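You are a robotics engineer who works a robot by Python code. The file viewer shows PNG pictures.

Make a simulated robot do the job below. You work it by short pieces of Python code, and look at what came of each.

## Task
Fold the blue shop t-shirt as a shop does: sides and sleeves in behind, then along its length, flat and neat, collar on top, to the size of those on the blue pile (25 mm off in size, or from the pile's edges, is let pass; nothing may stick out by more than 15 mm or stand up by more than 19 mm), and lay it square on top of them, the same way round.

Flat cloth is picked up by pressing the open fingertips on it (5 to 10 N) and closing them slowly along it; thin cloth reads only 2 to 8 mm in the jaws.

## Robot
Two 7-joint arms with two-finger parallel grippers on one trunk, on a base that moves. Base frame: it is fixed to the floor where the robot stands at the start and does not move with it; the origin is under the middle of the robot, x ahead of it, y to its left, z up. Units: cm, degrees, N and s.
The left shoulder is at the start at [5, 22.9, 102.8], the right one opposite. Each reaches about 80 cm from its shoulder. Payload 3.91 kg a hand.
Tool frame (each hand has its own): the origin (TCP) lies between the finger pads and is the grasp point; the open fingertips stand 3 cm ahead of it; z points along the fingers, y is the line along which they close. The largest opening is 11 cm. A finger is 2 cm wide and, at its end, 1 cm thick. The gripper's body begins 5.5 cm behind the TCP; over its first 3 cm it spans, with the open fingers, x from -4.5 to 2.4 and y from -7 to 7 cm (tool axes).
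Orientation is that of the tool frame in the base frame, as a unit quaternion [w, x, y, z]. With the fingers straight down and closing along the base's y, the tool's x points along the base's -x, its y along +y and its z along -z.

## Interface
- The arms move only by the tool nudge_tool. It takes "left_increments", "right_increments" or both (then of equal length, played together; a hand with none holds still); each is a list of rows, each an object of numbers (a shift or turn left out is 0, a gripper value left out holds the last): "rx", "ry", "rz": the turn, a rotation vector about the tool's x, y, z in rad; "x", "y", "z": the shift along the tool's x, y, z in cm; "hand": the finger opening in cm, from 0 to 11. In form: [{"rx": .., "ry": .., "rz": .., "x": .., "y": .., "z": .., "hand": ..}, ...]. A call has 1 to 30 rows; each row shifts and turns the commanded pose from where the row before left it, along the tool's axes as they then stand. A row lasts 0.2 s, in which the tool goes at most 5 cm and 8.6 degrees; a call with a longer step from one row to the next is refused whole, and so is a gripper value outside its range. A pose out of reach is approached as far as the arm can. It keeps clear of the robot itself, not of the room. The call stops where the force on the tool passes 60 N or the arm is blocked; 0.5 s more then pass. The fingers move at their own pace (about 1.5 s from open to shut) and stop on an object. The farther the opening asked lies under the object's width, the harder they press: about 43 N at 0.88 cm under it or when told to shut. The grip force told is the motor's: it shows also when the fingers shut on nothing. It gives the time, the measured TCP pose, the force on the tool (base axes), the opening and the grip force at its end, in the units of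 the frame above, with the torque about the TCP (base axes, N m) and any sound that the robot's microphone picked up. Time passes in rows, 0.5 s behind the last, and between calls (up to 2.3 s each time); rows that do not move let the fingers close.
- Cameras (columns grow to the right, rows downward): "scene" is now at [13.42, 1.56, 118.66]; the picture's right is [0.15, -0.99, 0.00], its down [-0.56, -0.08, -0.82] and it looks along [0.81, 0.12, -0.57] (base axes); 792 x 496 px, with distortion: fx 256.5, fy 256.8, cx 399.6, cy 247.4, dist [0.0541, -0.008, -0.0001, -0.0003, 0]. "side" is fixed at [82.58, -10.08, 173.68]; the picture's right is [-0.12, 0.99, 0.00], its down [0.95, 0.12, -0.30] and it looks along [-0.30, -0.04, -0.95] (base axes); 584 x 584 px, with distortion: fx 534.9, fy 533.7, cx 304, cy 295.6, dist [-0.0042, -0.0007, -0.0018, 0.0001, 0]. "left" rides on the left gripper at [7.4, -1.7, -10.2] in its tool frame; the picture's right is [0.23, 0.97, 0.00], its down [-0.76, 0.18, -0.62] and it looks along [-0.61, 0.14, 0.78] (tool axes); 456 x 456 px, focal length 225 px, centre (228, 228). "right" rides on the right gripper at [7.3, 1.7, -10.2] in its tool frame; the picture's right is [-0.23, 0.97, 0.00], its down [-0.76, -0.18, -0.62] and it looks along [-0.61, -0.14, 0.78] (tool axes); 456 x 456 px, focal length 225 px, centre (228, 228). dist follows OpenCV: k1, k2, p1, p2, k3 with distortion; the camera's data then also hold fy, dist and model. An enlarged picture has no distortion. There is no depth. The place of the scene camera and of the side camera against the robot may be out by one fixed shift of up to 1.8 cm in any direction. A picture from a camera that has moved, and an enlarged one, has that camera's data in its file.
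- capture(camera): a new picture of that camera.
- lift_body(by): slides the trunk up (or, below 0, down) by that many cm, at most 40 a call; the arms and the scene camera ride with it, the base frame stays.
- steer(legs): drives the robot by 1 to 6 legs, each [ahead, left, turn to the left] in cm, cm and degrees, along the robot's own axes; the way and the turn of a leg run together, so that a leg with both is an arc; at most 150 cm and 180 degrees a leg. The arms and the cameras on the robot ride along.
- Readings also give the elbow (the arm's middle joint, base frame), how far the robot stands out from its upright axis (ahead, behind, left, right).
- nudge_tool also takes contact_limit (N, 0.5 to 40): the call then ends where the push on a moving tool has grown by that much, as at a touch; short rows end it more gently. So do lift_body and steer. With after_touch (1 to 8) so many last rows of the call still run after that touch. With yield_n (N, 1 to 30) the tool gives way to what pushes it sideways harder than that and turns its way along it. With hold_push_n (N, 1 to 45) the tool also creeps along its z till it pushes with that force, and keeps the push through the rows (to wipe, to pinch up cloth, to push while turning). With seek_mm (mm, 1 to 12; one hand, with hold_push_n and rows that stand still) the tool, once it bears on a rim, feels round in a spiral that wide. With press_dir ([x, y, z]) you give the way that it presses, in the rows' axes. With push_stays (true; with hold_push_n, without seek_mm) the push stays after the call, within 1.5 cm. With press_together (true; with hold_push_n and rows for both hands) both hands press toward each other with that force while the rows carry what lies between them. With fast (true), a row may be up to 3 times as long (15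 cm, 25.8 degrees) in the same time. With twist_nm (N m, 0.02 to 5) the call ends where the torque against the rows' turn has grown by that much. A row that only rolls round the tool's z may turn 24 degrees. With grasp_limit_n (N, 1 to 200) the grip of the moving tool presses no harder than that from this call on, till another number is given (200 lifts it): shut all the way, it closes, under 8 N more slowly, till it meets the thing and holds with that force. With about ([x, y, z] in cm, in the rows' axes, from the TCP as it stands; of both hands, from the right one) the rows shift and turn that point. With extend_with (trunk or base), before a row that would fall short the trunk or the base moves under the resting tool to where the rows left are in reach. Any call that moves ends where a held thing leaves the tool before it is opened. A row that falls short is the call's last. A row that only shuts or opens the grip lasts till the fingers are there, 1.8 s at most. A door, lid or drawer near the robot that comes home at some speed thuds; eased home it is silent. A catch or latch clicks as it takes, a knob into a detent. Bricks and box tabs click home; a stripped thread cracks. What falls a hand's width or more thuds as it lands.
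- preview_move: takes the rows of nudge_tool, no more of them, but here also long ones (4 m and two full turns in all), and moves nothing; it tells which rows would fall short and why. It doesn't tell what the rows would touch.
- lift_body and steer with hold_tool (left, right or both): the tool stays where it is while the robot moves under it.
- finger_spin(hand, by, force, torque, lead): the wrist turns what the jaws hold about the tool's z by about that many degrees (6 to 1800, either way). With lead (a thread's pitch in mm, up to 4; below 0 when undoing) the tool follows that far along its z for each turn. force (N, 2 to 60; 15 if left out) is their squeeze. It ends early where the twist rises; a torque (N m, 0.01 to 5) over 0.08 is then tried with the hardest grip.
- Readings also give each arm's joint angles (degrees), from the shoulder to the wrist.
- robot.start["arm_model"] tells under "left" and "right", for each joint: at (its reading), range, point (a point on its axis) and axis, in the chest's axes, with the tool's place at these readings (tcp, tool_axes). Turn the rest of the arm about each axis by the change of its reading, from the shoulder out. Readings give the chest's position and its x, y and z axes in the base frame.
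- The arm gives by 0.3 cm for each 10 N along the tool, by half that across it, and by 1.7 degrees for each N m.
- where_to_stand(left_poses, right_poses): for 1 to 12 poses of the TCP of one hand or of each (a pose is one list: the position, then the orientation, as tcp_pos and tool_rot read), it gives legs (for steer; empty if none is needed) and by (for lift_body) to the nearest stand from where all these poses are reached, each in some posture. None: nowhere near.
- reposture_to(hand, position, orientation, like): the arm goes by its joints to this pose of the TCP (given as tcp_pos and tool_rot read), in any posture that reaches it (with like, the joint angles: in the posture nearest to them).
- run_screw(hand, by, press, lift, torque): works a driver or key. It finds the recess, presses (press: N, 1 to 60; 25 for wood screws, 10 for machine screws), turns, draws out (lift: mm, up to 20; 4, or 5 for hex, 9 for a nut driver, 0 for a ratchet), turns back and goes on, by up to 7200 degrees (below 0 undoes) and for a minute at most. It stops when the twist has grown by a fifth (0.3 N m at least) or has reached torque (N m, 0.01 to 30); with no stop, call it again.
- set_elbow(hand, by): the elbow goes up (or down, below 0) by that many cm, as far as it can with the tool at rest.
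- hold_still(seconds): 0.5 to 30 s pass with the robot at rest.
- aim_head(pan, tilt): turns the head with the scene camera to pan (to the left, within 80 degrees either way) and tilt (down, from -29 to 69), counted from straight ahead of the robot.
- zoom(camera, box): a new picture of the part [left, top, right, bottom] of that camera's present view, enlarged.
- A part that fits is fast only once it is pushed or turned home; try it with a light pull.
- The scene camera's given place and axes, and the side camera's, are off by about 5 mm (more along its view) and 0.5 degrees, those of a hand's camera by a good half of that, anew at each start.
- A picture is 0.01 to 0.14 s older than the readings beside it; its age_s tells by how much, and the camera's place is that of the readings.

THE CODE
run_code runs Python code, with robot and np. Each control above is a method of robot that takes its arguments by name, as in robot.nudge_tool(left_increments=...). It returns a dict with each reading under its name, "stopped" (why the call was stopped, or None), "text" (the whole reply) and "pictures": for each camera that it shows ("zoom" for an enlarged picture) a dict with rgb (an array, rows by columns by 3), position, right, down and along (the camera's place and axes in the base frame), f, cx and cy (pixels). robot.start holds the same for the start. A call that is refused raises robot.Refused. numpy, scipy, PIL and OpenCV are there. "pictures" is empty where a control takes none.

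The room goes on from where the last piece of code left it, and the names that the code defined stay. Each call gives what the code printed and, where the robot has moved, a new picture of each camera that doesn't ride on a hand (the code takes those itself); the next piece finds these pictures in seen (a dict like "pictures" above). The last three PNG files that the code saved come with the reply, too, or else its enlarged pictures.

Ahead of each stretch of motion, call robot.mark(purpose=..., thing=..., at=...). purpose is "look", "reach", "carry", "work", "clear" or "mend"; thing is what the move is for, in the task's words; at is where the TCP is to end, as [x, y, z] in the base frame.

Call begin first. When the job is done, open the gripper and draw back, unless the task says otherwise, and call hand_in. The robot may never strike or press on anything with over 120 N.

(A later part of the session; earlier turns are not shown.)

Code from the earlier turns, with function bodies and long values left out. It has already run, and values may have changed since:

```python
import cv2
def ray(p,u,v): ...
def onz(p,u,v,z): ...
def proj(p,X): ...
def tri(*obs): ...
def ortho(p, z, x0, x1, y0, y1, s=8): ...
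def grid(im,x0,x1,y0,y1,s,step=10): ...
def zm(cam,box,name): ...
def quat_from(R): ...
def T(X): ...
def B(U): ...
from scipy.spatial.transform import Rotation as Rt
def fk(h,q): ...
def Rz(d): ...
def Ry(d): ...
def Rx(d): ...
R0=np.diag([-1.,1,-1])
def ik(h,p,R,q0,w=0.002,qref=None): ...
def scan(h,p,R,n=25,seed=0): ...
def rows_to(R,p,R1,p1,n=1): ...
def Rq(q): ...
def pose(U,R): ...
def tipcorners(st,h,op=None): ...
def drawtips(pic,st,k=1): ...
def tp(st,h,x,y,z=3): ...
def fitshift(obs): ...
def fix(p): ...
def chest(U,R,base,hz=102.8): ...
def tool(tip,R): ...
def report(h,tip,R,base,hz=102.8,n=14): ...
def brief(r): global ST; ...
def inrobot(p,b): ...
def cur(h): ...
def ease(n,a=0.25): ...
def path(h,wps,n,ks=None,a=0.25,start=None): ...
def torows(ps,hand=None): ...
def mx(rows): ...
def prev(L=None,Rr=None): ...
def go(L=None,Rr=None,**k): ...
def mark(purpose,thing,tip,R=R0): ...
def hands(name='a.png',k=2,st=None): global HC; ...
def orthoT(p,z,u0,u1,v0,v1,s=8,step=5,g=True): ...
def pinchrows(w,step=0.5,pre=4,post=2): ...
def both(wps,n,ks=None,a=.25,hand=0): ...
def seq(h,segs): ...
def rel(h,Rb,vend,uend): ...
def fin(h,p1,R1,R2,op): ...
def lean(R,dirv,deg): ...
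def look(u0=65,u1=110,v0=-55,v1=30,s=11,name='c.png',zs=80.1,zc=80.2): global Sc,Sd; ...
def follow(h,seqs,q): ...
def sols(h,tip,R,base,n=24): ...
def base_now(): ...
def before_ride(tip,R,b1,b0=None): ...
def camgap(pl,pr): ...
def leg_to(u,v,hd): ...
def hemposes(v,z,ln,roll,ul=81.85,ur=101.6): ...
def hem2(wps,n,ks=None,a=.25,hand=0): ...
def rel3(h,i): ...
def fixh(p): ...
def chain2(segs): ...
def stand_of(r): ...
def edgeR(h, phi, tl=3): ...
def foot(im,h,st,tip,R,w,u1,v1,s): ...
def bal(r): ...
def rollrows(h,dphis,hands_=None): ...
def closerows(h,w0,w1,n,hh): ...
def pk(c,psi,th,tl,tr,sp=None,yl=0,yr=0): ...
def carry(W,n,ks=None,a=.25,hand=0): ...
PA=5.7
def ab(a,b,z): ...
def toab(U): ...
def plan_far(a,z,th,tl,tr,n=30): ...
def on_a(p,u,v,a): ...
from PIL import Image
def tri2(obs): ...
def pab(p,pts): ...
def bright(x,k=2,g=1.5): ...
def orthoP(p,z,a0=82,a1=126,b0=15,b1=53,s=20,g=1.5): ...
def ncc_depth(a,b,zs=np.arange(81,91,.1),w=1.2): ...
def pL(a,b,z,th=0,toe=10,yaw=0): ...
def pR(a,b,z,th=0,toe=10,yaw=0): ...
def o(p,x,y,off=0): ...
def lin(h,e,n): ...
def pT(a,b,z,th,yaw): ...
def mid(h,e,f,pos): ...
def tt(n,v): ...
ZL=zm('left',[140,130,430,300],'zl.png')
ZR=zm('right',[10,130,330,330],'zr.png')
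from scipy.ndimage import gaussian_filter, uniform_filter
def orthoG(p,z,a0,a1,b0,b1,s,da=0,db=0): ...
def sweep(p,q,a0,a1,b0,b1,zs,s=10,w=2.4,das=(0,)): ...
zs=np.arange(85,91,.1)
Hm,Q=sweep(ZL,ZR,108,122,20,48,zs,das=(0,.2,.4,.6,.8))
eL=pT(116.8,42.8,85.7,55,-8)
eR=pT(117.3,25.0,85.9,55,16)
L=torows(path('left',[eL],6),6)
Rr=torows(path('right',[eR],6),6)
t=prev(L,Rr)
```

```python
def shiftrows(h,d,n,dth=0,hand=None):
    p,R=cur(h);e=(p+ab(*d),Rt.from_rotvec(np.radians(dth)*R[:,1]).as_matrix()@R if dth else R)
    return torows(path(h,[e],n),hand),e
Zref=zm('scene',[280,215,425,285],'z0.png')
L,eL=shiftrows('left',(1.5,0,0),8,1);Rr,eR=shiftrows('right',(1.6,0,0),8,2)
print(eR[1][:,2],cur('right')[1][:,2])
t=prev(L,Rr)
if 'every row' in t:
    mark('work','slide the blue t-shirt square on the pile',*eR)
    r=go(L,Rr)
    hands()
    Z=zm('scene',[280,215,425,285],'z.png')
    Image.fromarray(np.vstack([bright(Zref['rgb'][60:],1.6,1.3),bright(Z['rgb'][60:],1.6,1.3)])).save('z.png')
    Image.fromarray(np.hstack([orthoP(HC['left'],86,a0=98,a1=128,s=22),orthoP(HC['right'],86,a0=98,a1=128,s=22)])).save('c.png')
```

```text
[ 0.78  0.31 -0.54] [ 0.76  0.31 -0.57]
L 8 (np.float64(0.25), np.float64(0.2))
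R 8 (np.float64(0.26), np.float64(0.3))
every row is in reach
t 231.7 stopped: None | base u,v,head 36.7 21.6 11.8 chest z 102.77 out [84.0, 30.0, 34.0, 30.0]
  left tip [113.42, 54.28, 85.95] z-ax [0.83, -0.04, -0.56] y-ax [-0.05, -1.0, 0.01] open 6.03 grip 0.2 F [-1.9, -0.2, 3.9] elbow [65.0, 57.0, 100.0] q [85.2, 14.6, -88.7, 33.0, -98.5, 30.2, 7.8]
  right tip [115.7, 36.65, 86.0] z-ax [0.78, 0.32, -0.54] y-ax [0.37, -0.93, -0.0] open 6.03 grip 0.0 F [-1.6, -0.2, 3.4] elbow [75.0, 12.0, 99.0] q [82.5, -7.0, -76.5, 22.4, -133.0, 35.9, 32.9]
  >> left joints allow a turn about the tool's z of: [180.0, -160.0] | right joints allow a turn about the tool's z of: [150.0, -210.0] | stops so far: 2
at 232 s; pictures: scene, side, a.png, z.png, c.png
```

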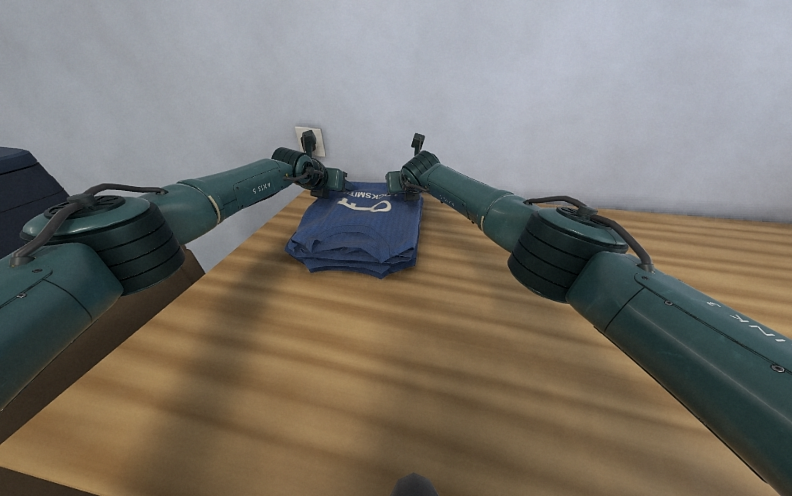

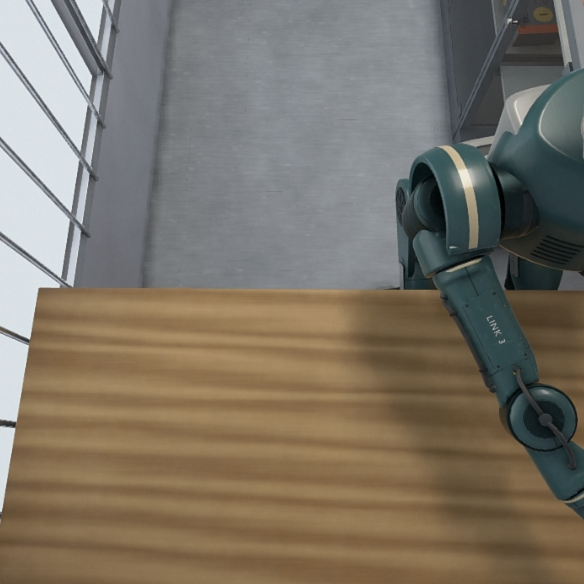

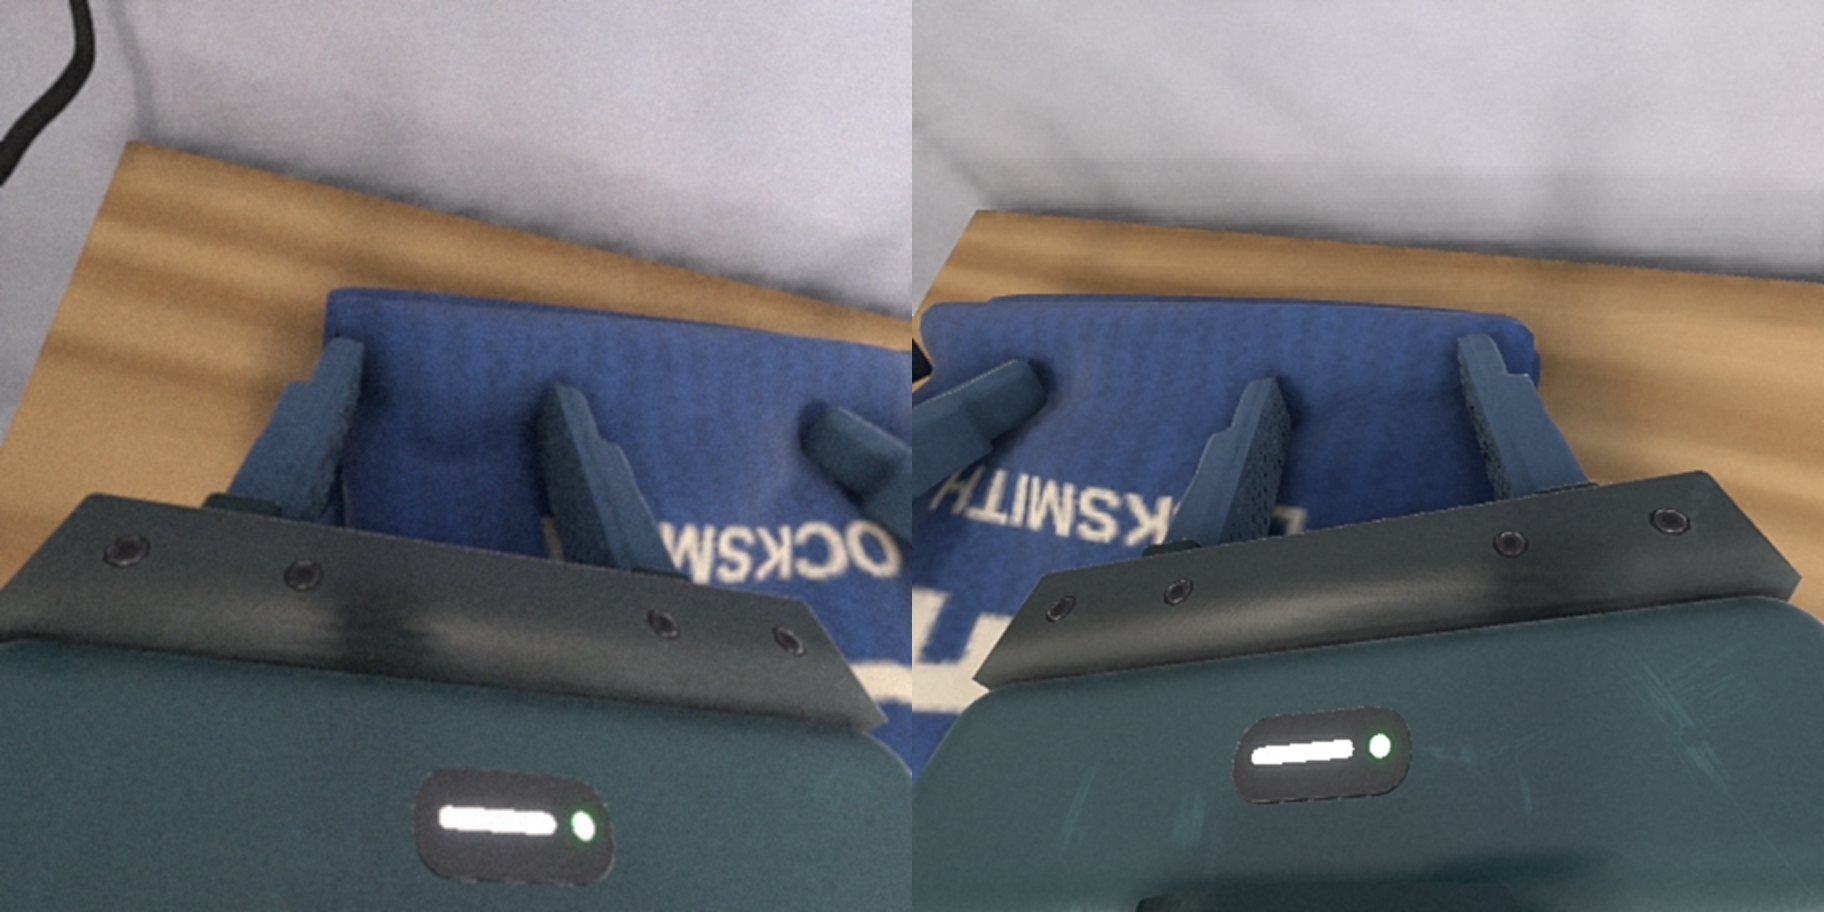

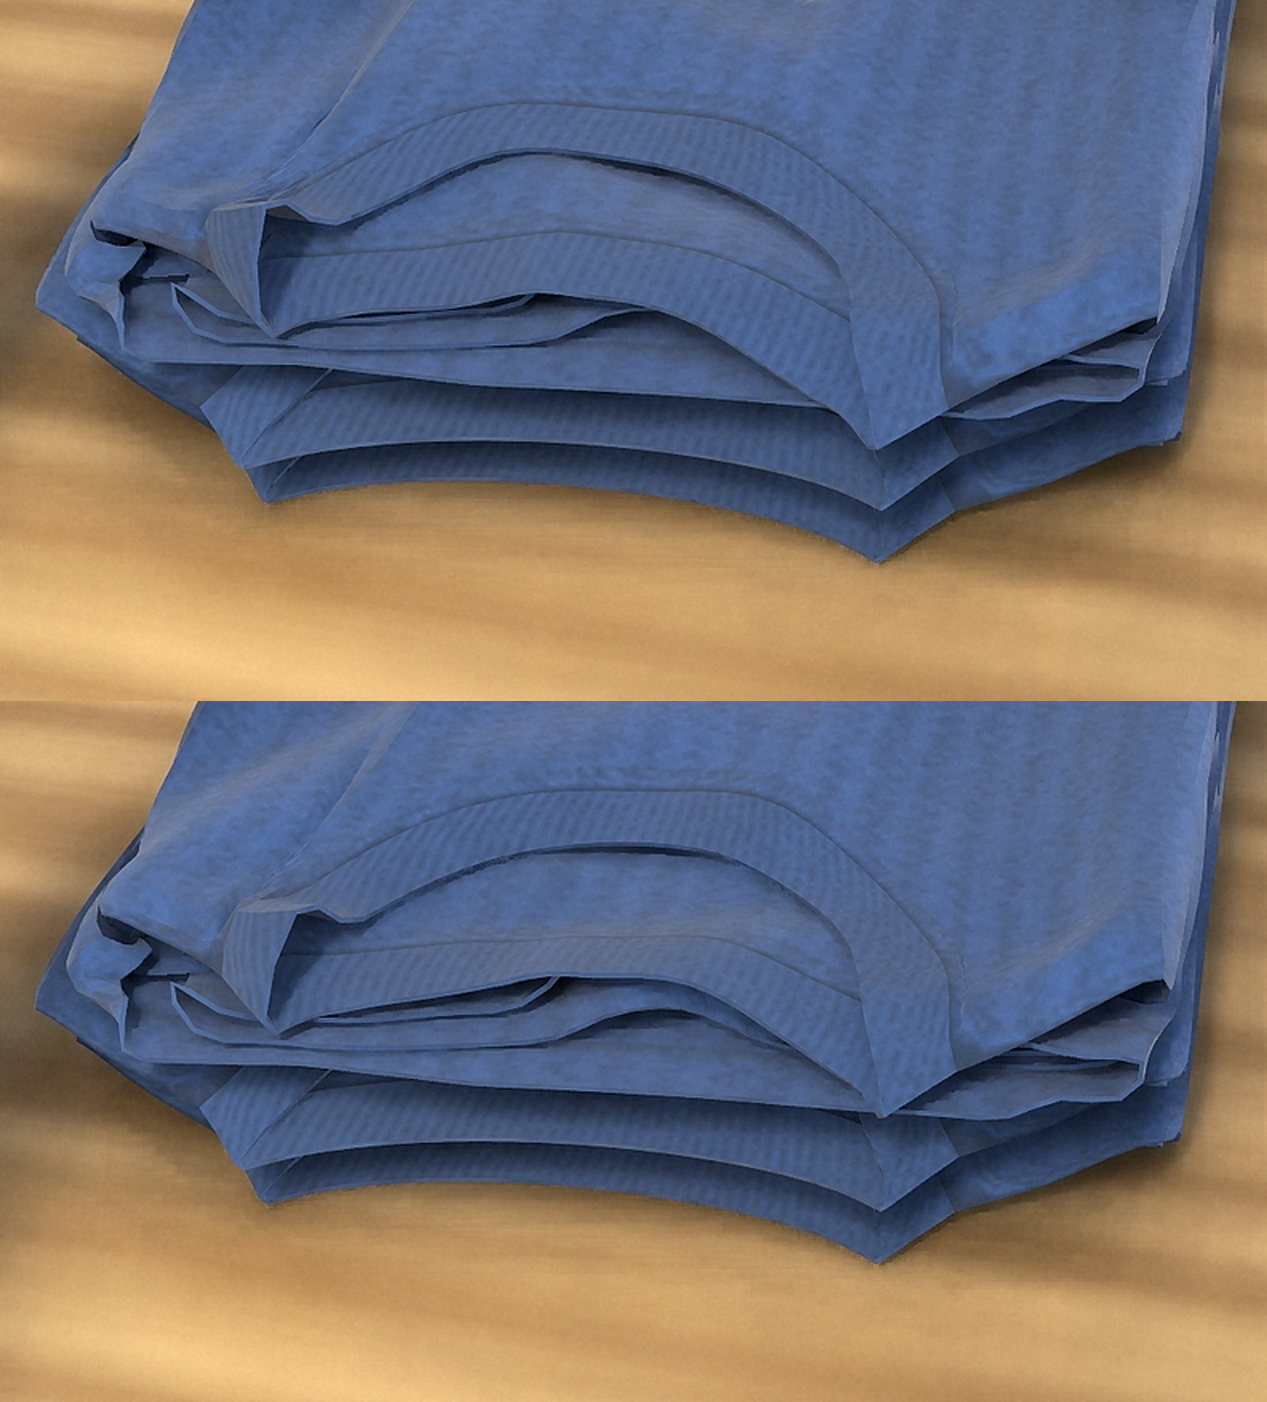

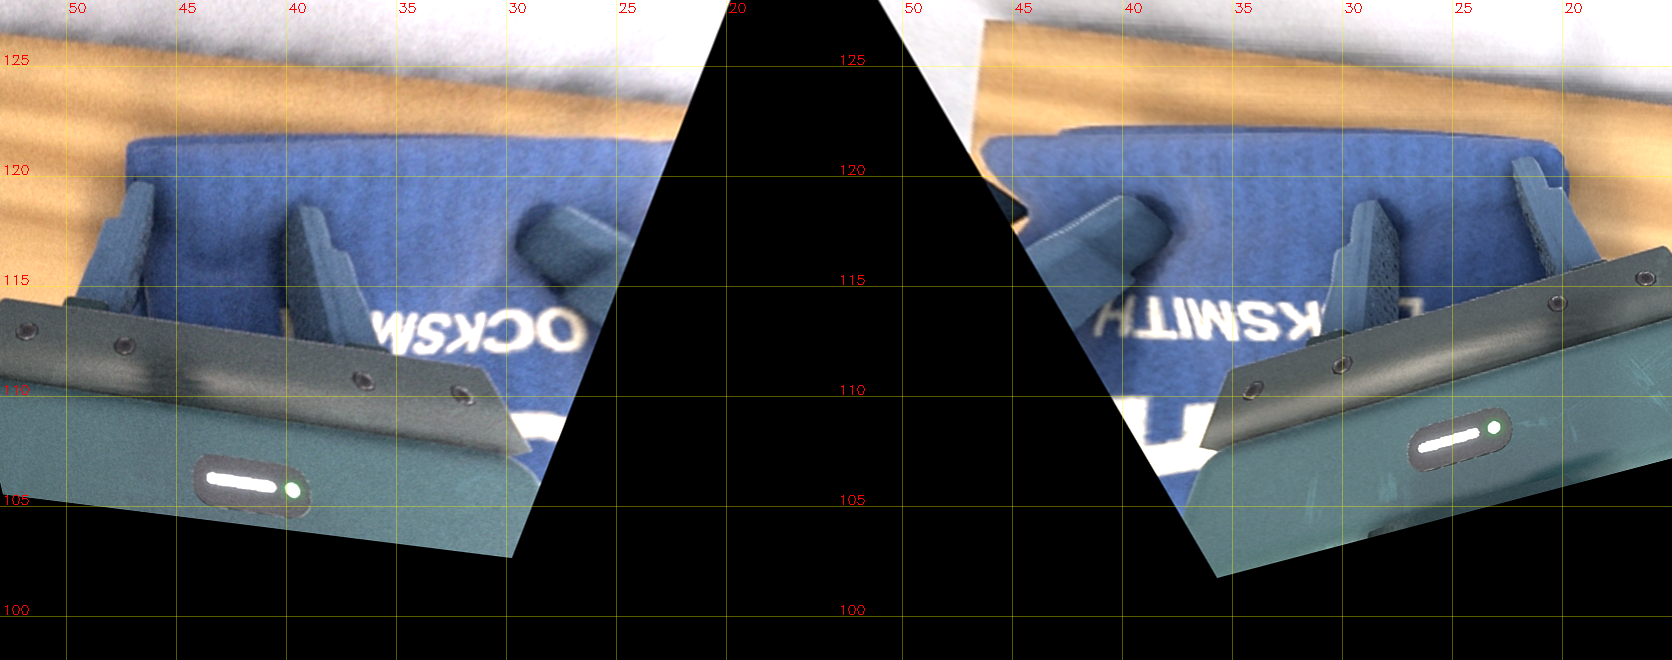

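```python
def pS(a,b,z,th,yaw,toe): return (ab(a,b,z),Rz(PA)@Rx(toe)@Rz(yaw)@Ry(-th)@Rz(180)@R0)
for th in (40,44,48):
    WL=[pS(111,46,91,th,0,-10),pS(111,46,85.5,th,0,-10),pS(115.3,44.5,86.5,th,0,-10)]
    WR=[pS(111,21.6,90,th,6,10),pS(111,21.6,85.5,th,6,10),pS(115.3,23,86.5,th,6,10)]
    L=seq('left',[([w],6,5,None,.25) for w in WL]);Rr=seq('right',[([w],6,5,None,.25) for w in WR])
    print(th);prev(L,Rr)
```

```text
40
L 18 (np.float64(2.08), np.float64(4.4))
R 18 (np.float64(2.05), np.float64(4.6))
every row is in reach
44
L 18 (np.float64(2.09), np.float64(3.8))
R 18 (np.float64(2.06), np.float64(4.0))
every row is in reach
48
L 18 (np.float64(2.09), np.float64(3.3))
R 18 (np.float64(2.07), np.float64(3.5))
every row is in reach
at 232 s; pictures: scene, side
```

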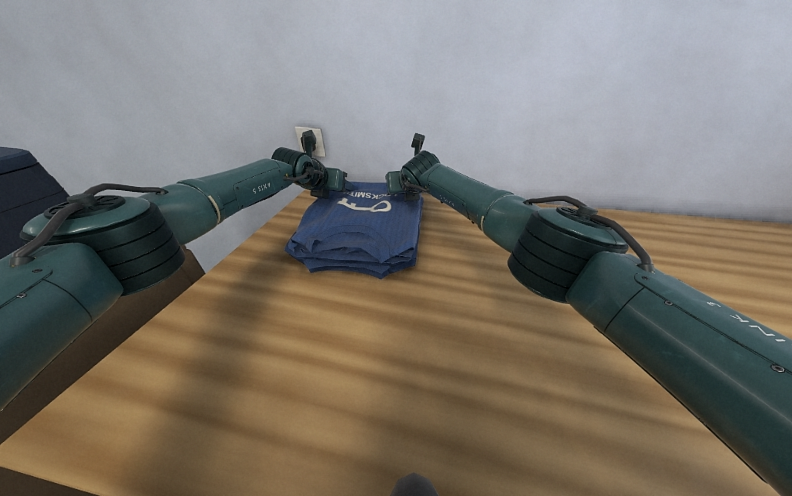

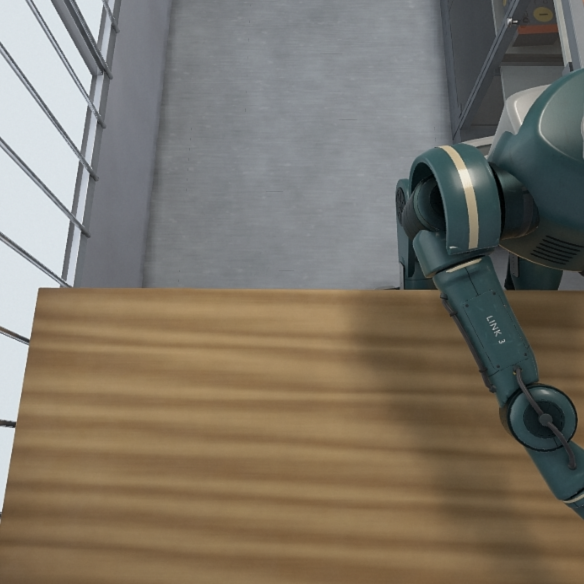

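```python
hl=pS(111,46,90.8,38,0,-10);hr=pS(111,21.6,90.2,39,6,10)
L=torows(path('left',[mid('left',hl,.15,ab(117.6,43.2,89.6)),hl],12,[0,.33,1]),5)
Rr=torows(path('right',[mid('right',hr,.15,ab(118,24.6,89.4)),hr],12,[0,.33,1]),5)
for rows in (L,Rr):
    for rw in rows[:4]: rw['hand']=6.0
t=prev(L,Rr)
if 'every row' in t:
    mark('reach','side edges of the blue t-shirt, to square it on the pile',*hr)
    r=go(L,Rr)
    hands()
    Z=zm('scene',[260,150,460,300],'z.png');Image.fromarray(bright(Z['rgb'],2,1.3)).save('z.png')
    Image.fromarray(np.hstack([orthoP(HC['left'],85,a0=98,a1=128,s=22),orthoP(HC['right'],85,a0=98,a1=128,s=22)])).save('c.png')
    print(toab(T(HC['left']['position'])),toab(T(HC['right']['position'])))
```

```text
L 12 (np.float64(1.39), np.float64(3.0))
R 12 (np.float64(1.47), np.float64(3.0))
every row is in reach
t 234.8 stopped: None | base u,v,head 36.7 21.6 11.8 chest z 102.76 out [76.0, 30.0, 40.0, 32.0]
  left tip [105.95, 56.82, 90.47] z-ax [0.63, -0.07, -0.77] y-ax [0.1, -0.98, 0.17] open 5.02 grip 0.0 F [0.1, -0.1, -0.1] elbow [62.0, 62.0, 105.0] q [94.0, 25.9, -88.2, 48.8, -93.4, 55.9, 21.5]
  right tip [108.42, 32.61, 90.08] z-ax [0.61, 0.26, -0.75] y-ax [0.2, -0.97, -0.17] open 5.02 grip 0.1 F [0.4, -0.1, 0.4] elbow [77.0, 4.0, 101.0] q [85.9, 8.5, -72.2, 54.3, -126.2, 66.9, 50.2]
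  >> left joints allow a turn about the tool's z of: [190.0, -150.0] | right joints allow a turn about the tool's z of: [140.0, -230.0] | stops so far: 2
[108.74  50.4  104.91] [108.73  17.19 104.34]
at 235 s; pictures: scene, side, a.png, z.png, c.png
```

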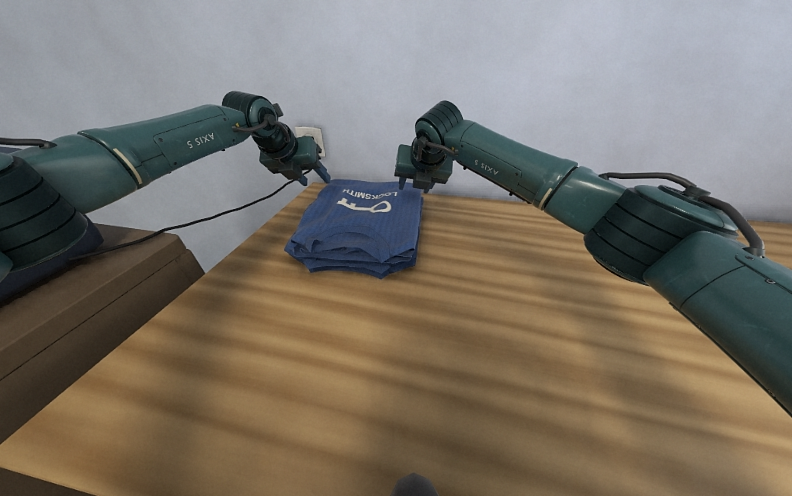

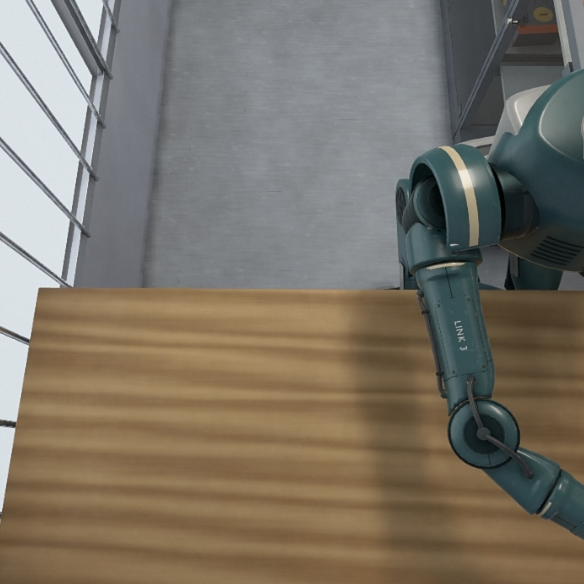

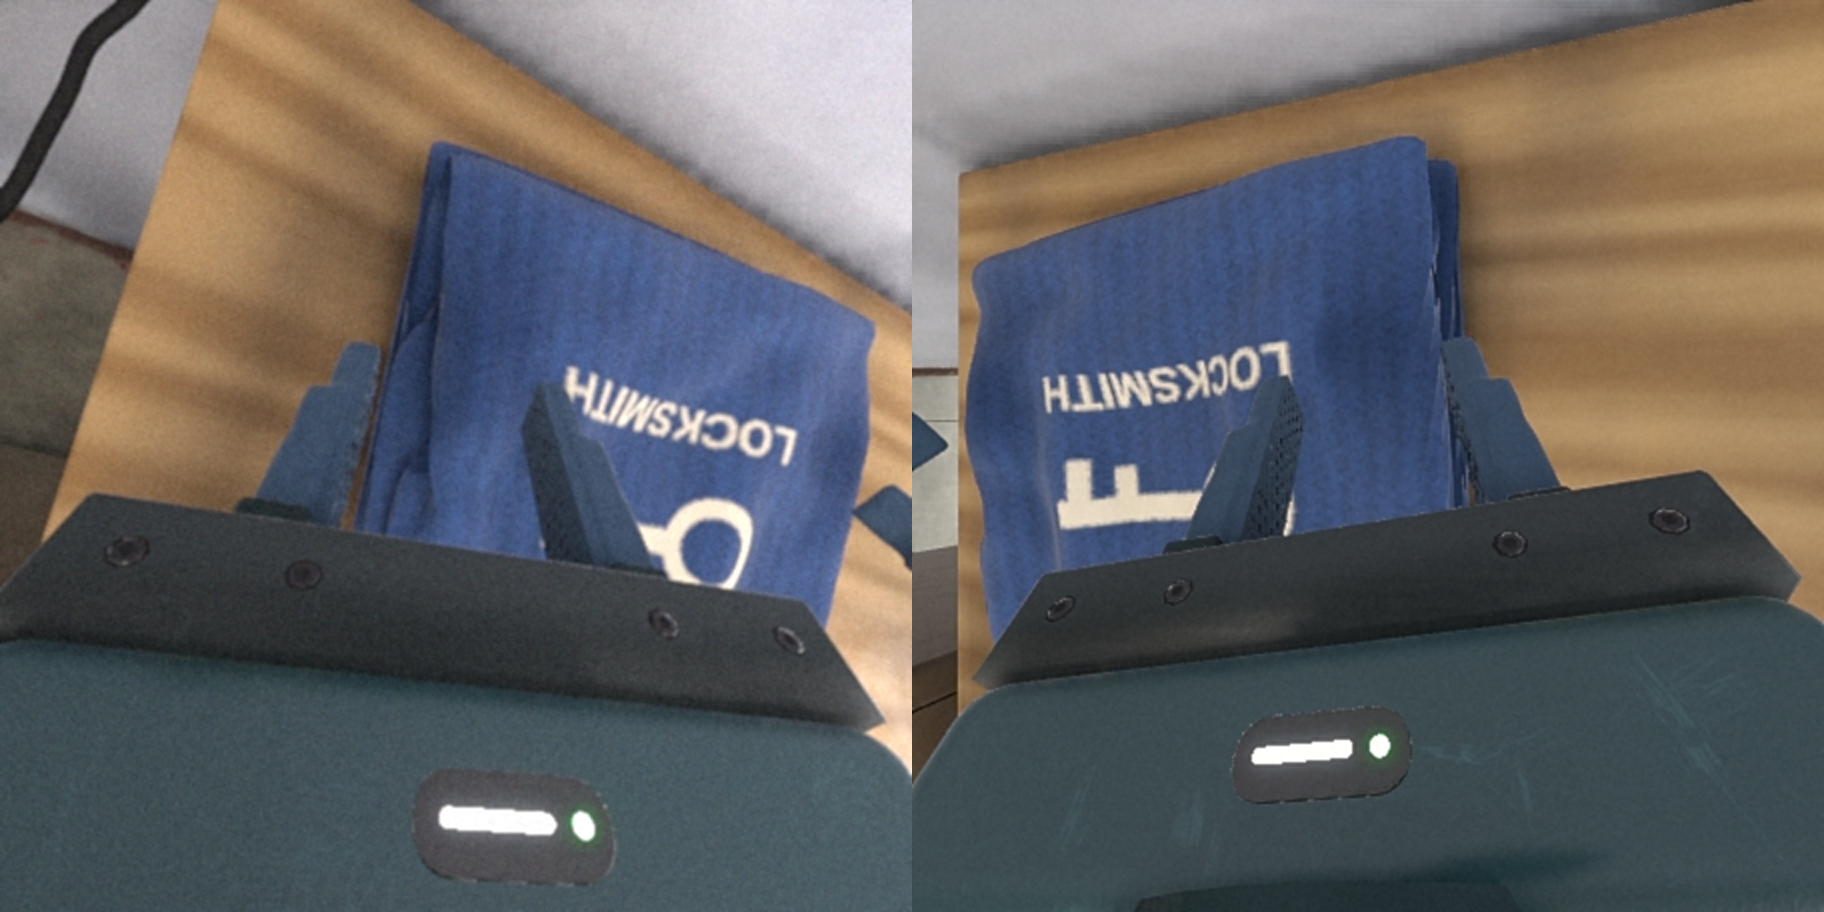

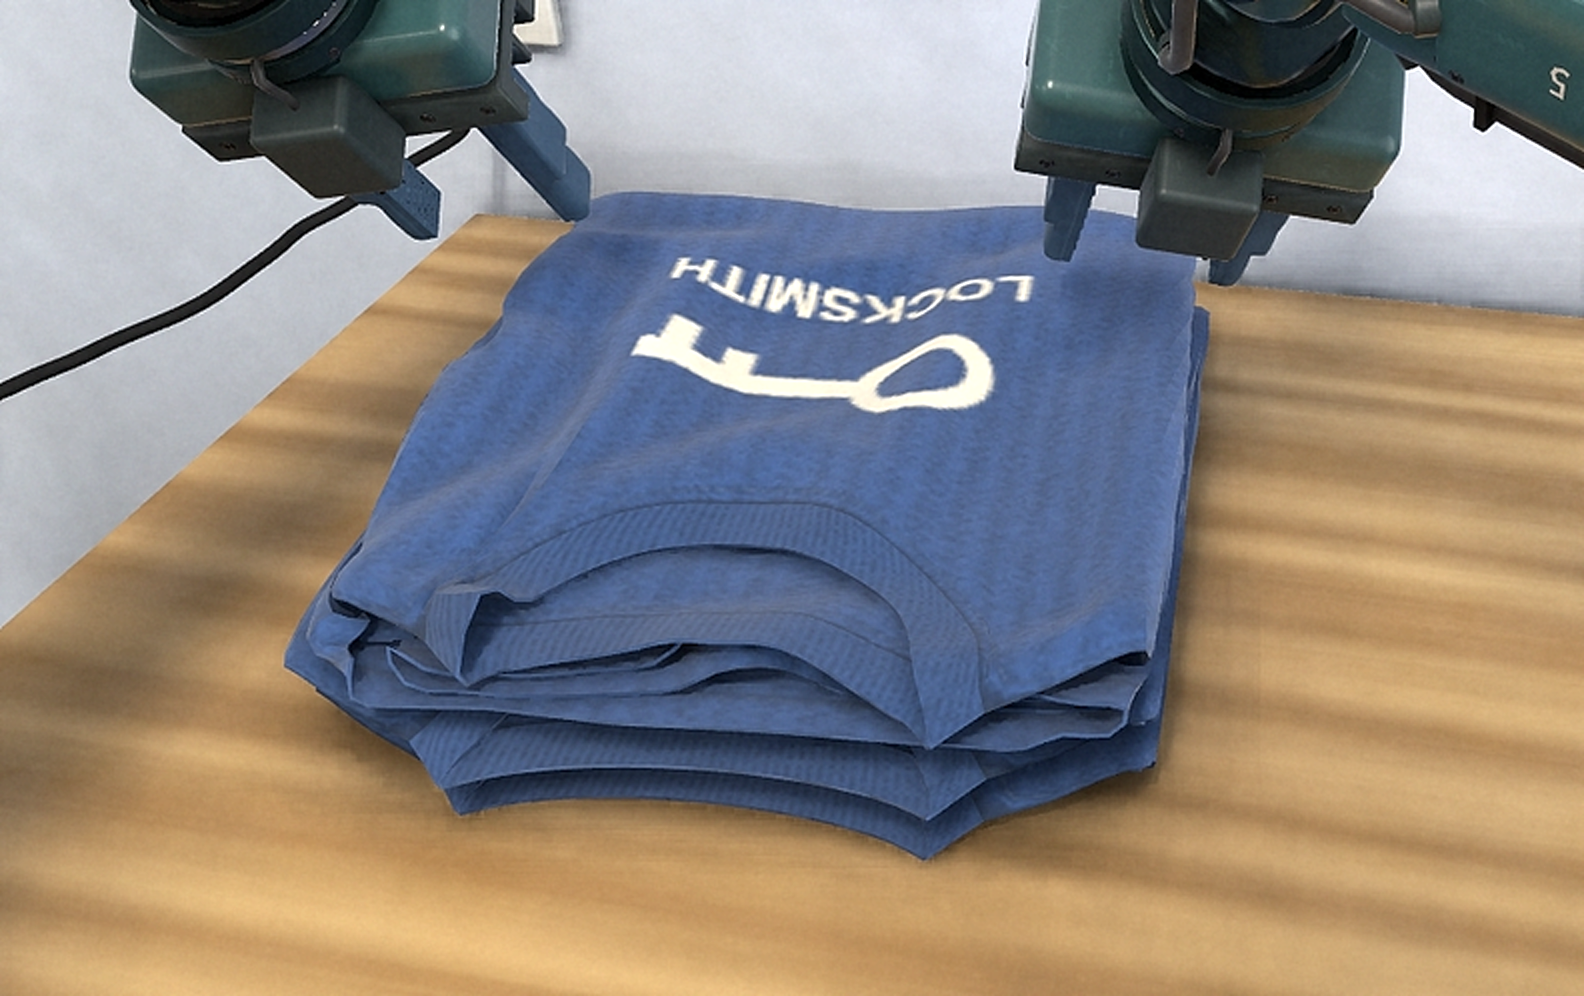

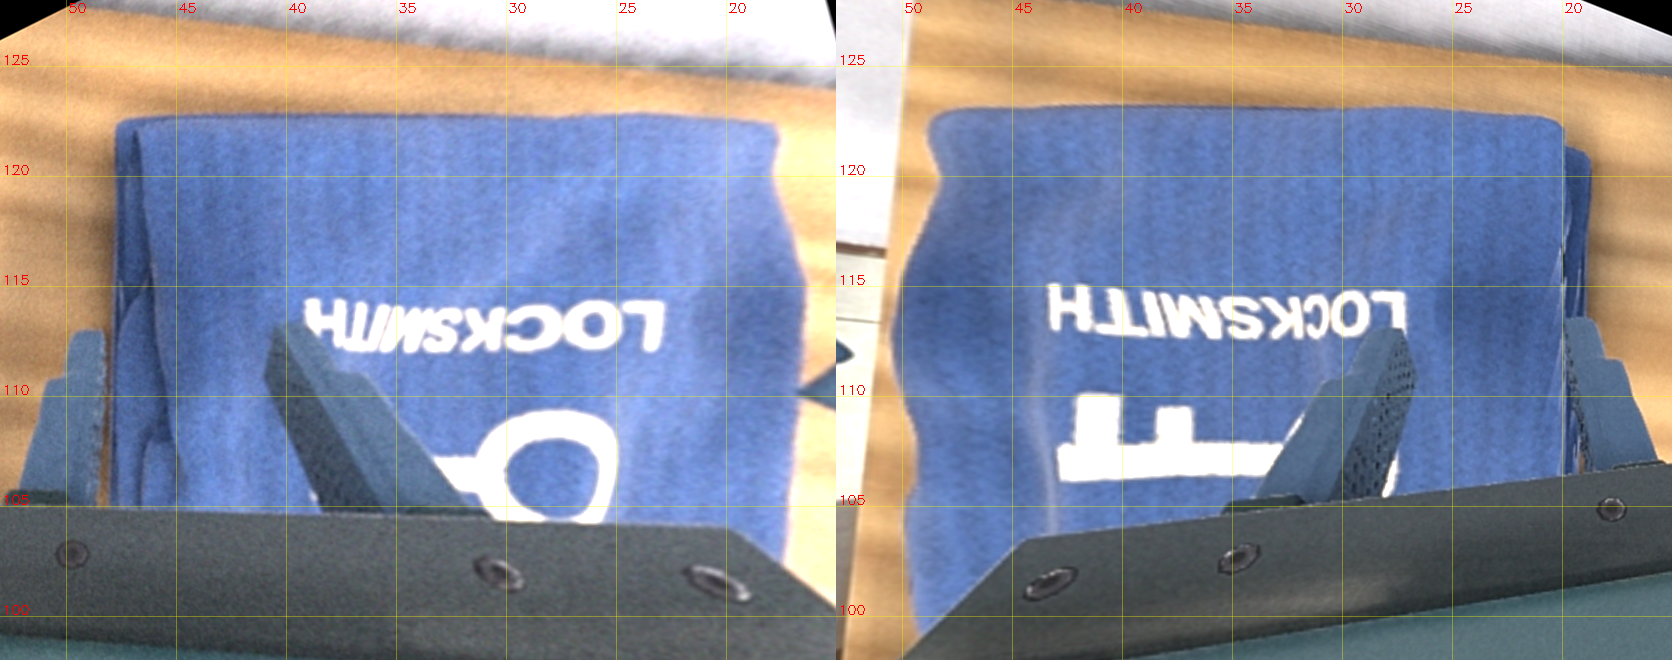

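```python
ZL=zm('left',[170,50,450,330],'zl.png');ZR=zm('right',[10,40,300,330],'zr.png')
def hmap(p,q,a0,a1,b0,b1,das=(0,.2,.4,.6),zs=np.arange(84.5,90,.1),th=.42,w=2.4):
    Hm,Q=sweep(p,q,a0,a1,b0,b1,zs,das=das,w=w)
    print('    ',' '.join('%5d'%b for b in range(b1-1,b0,-2)))
    for a in range(a1-1,a0,-1):
        print('%4d'%a,' '.join(('%5.1f'%Hm[int((a1-a)*10),int((b1-b)*10)] if Q[int((a1-a)*10),int((b1-b)*10)]>th else '    .') for b in range(b1-1,b0,-2)))
    return Hm,Q
Hm,Q=hmap(ZL,ZR,104,124,20,48)
EL=zm('left',[150,60,370,280],'zl.png');ER=zm('right',[150,55,370,275],'zr.png')
Image.fromarray(np.hstack([bright(EL['rgb']),bright(ER['rgb'])])).save('b.png')
```

```text
da 0 0.46
da 0.2 0.513
da 0.4 0.555
da 0.6 0.55
        47    45    43    41    39    37    35    33    31    29    27    25    23    21
 123  89.6     .     .     .  84.8  85.0  84.9  84.5  87.0  86.7  85.8  86.4  85.6  89.5
 122  86.2     .     .  84.5  84.6  85.2  85.1  84.5  84.5  86.1  86.2  86.7  85.7  86.0
 121  87.4  88.2  89.3  84.7  85.7  86.2  86.0  85.8  85.9  85.3  87.0  87.1  88.4  86.5
 120     .     .  85.6  85.4  85.5  87.0  87.4  87.2  85.2  87.0  87.0  87.1  85.6     .
 119  88.1     .  86.4  85.4  85.5  86.2  85.3  86.7  86.1  88.7  88.4  87.1     .  85.4
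 118  88.2     .  87.0     .  88.8  86.3  88.1  86.7  89.8  84.6  85.3  87.0  86.9     .
 117  88.3     .  87.1     .  88.7  86.3  86.9  86.8  86.1  86.6     .  87.1     .     .
 116  88.4     .     .     .  85.7  84.8  86.9  86.9  88.5  84.6     .  87.3  86.5     .
 115  88.5     .     .  84.5  85.8  86.3  86.2  86.1  86.6  86.8  87.2  87.3  87.2     .
 114  88.6  89.3  84.7  87.2  87.2  86.2  86.2  87.9  87.7  86.9  87.1  87.2  87.2  87.4
 113  88.7  84.9  84.7  87.2  87.2  86.2  86.6  85.8  87.4  87.7  87.1  87.2  87.1  87.6
 112  88.7  87.9  89.4  87.2  87.1  86.1  86.7  85.8  84.7  87.7  87.1  87.2  87.1  87.6
 111  87.2  89.5  89.3     .  84.9  86.7  88.5  85.8  86.3  86.7  87.0     .  87.0     .
 110  89.0  87.1  86.1  86.4  89.5     .  88.5  85.7  89.9  89.2  89.8     .     .     .
 109  89.1  89.1  89.4  89.4     .  89.9  88.7  86.2     .  89.3  88.9     .     .     .
 108     .  86.9  89.4  89.4     .  89.7  88.6  86.2     .  88.8  88.9  89.7     .     .
 107     .  89.4     .  88.0     .  89.6  88.6  86.6     .     .  89.9  89.9     .     .
 106  86.3  86.2     .     .     .  89.6     .  86.2     .     .  86.2  89.9     .     .
 105     .     .     .     .  87.8     .     .     .     .     .     .     .     .     .
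at 235 s; pictures: zl.png, zr.png, b.png
```

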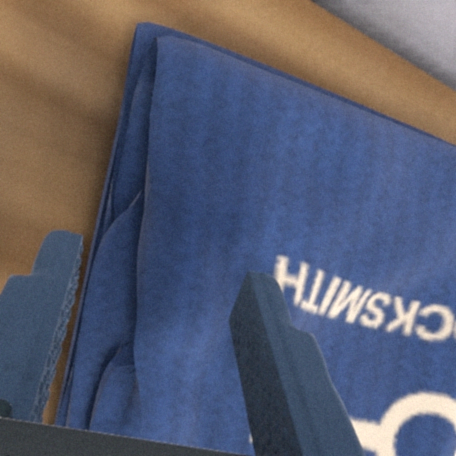

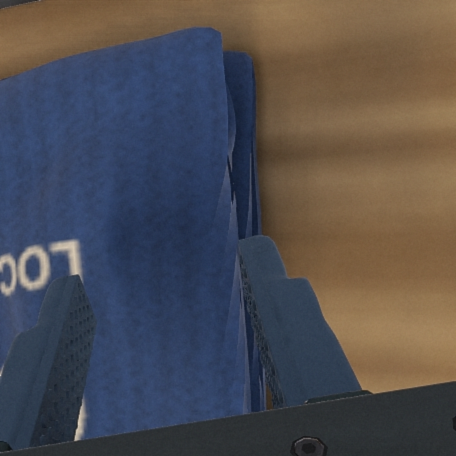

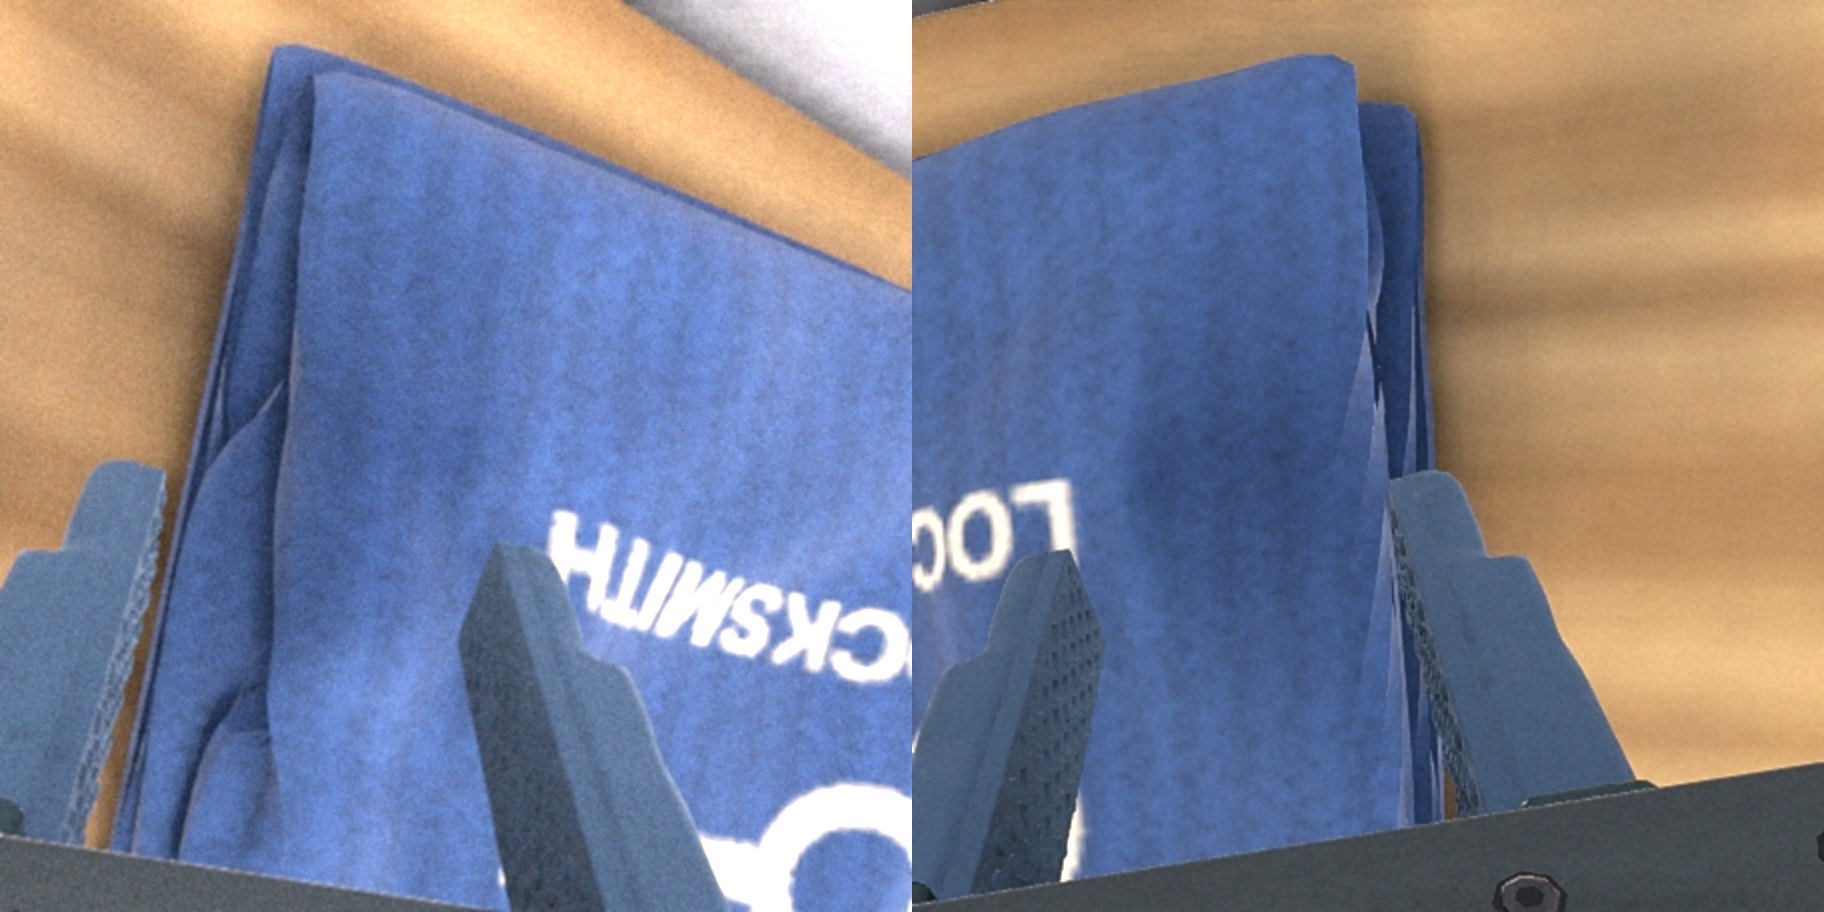

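```python
def cmd_off(h): return cur(h)
eL=pS(111,45.7,85.68,38,0,-10);eR=pS(111,21.2,85.68,39,6,10)
L=torows(path('left',[eL],9),5.3);Rr=torows(path('right',[eR],9),5.3)
t=prev(L,Rr)
if 'every row' in t:
    mark('reach','side edges of the blue t-shirt, to square it on the pile',*eR)
    r=go(L,Rr,contact_limit=8)
    hands()
    Z=zm('scene',[260,150,460,300],'z.png');Image.fromarray(bright(Z['rgb'],2,1.3)).save('z.png')
```

```text
L 9 (np.float64(0.71), np.float64(0.0))
R 9 (np.float64(0.66), np.float64(0.0))
every row is in reach
t 237.5 stopped: None | base u,v,head 36.7 21.6 11.8 chest z 103.11 out [76.0, 30.0, 41.0, 33.0]
  left tip [105.93, 56.46, 85.71] z-ax [0.62, -0.07, -0.78] y-ax [0.1, -0.98, 0.17] open 5.33 grip 0.0 F [0.1, 0.5, 1.5] elbow [62.0, 62.0, 103.0] q [89.8, 26.1, -90.3, 49.7, -94.1, 50.9, 22.7]
  right tip [108.36, 32.12, 85.71] z-ax [0.61, 0.26, -0.75] y-ax [0.2, -0.97, -0.17] open 5.33 grip 0.0 F [0.5, -0.1, 0.9] elbow [77.0, 3.0, 99.0] q [81.4, 10.0, -74.1, 56.4, -128.9, 63.0, 52.5]
  >> left joints allow a turn about the tool's z of: [190.0, -150.0] | right joints allow a turn about the tool's z of: [140.0, -230.0] | stops so far: 2
at 238 s; pictures: scene, side, a.png, z.png
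```

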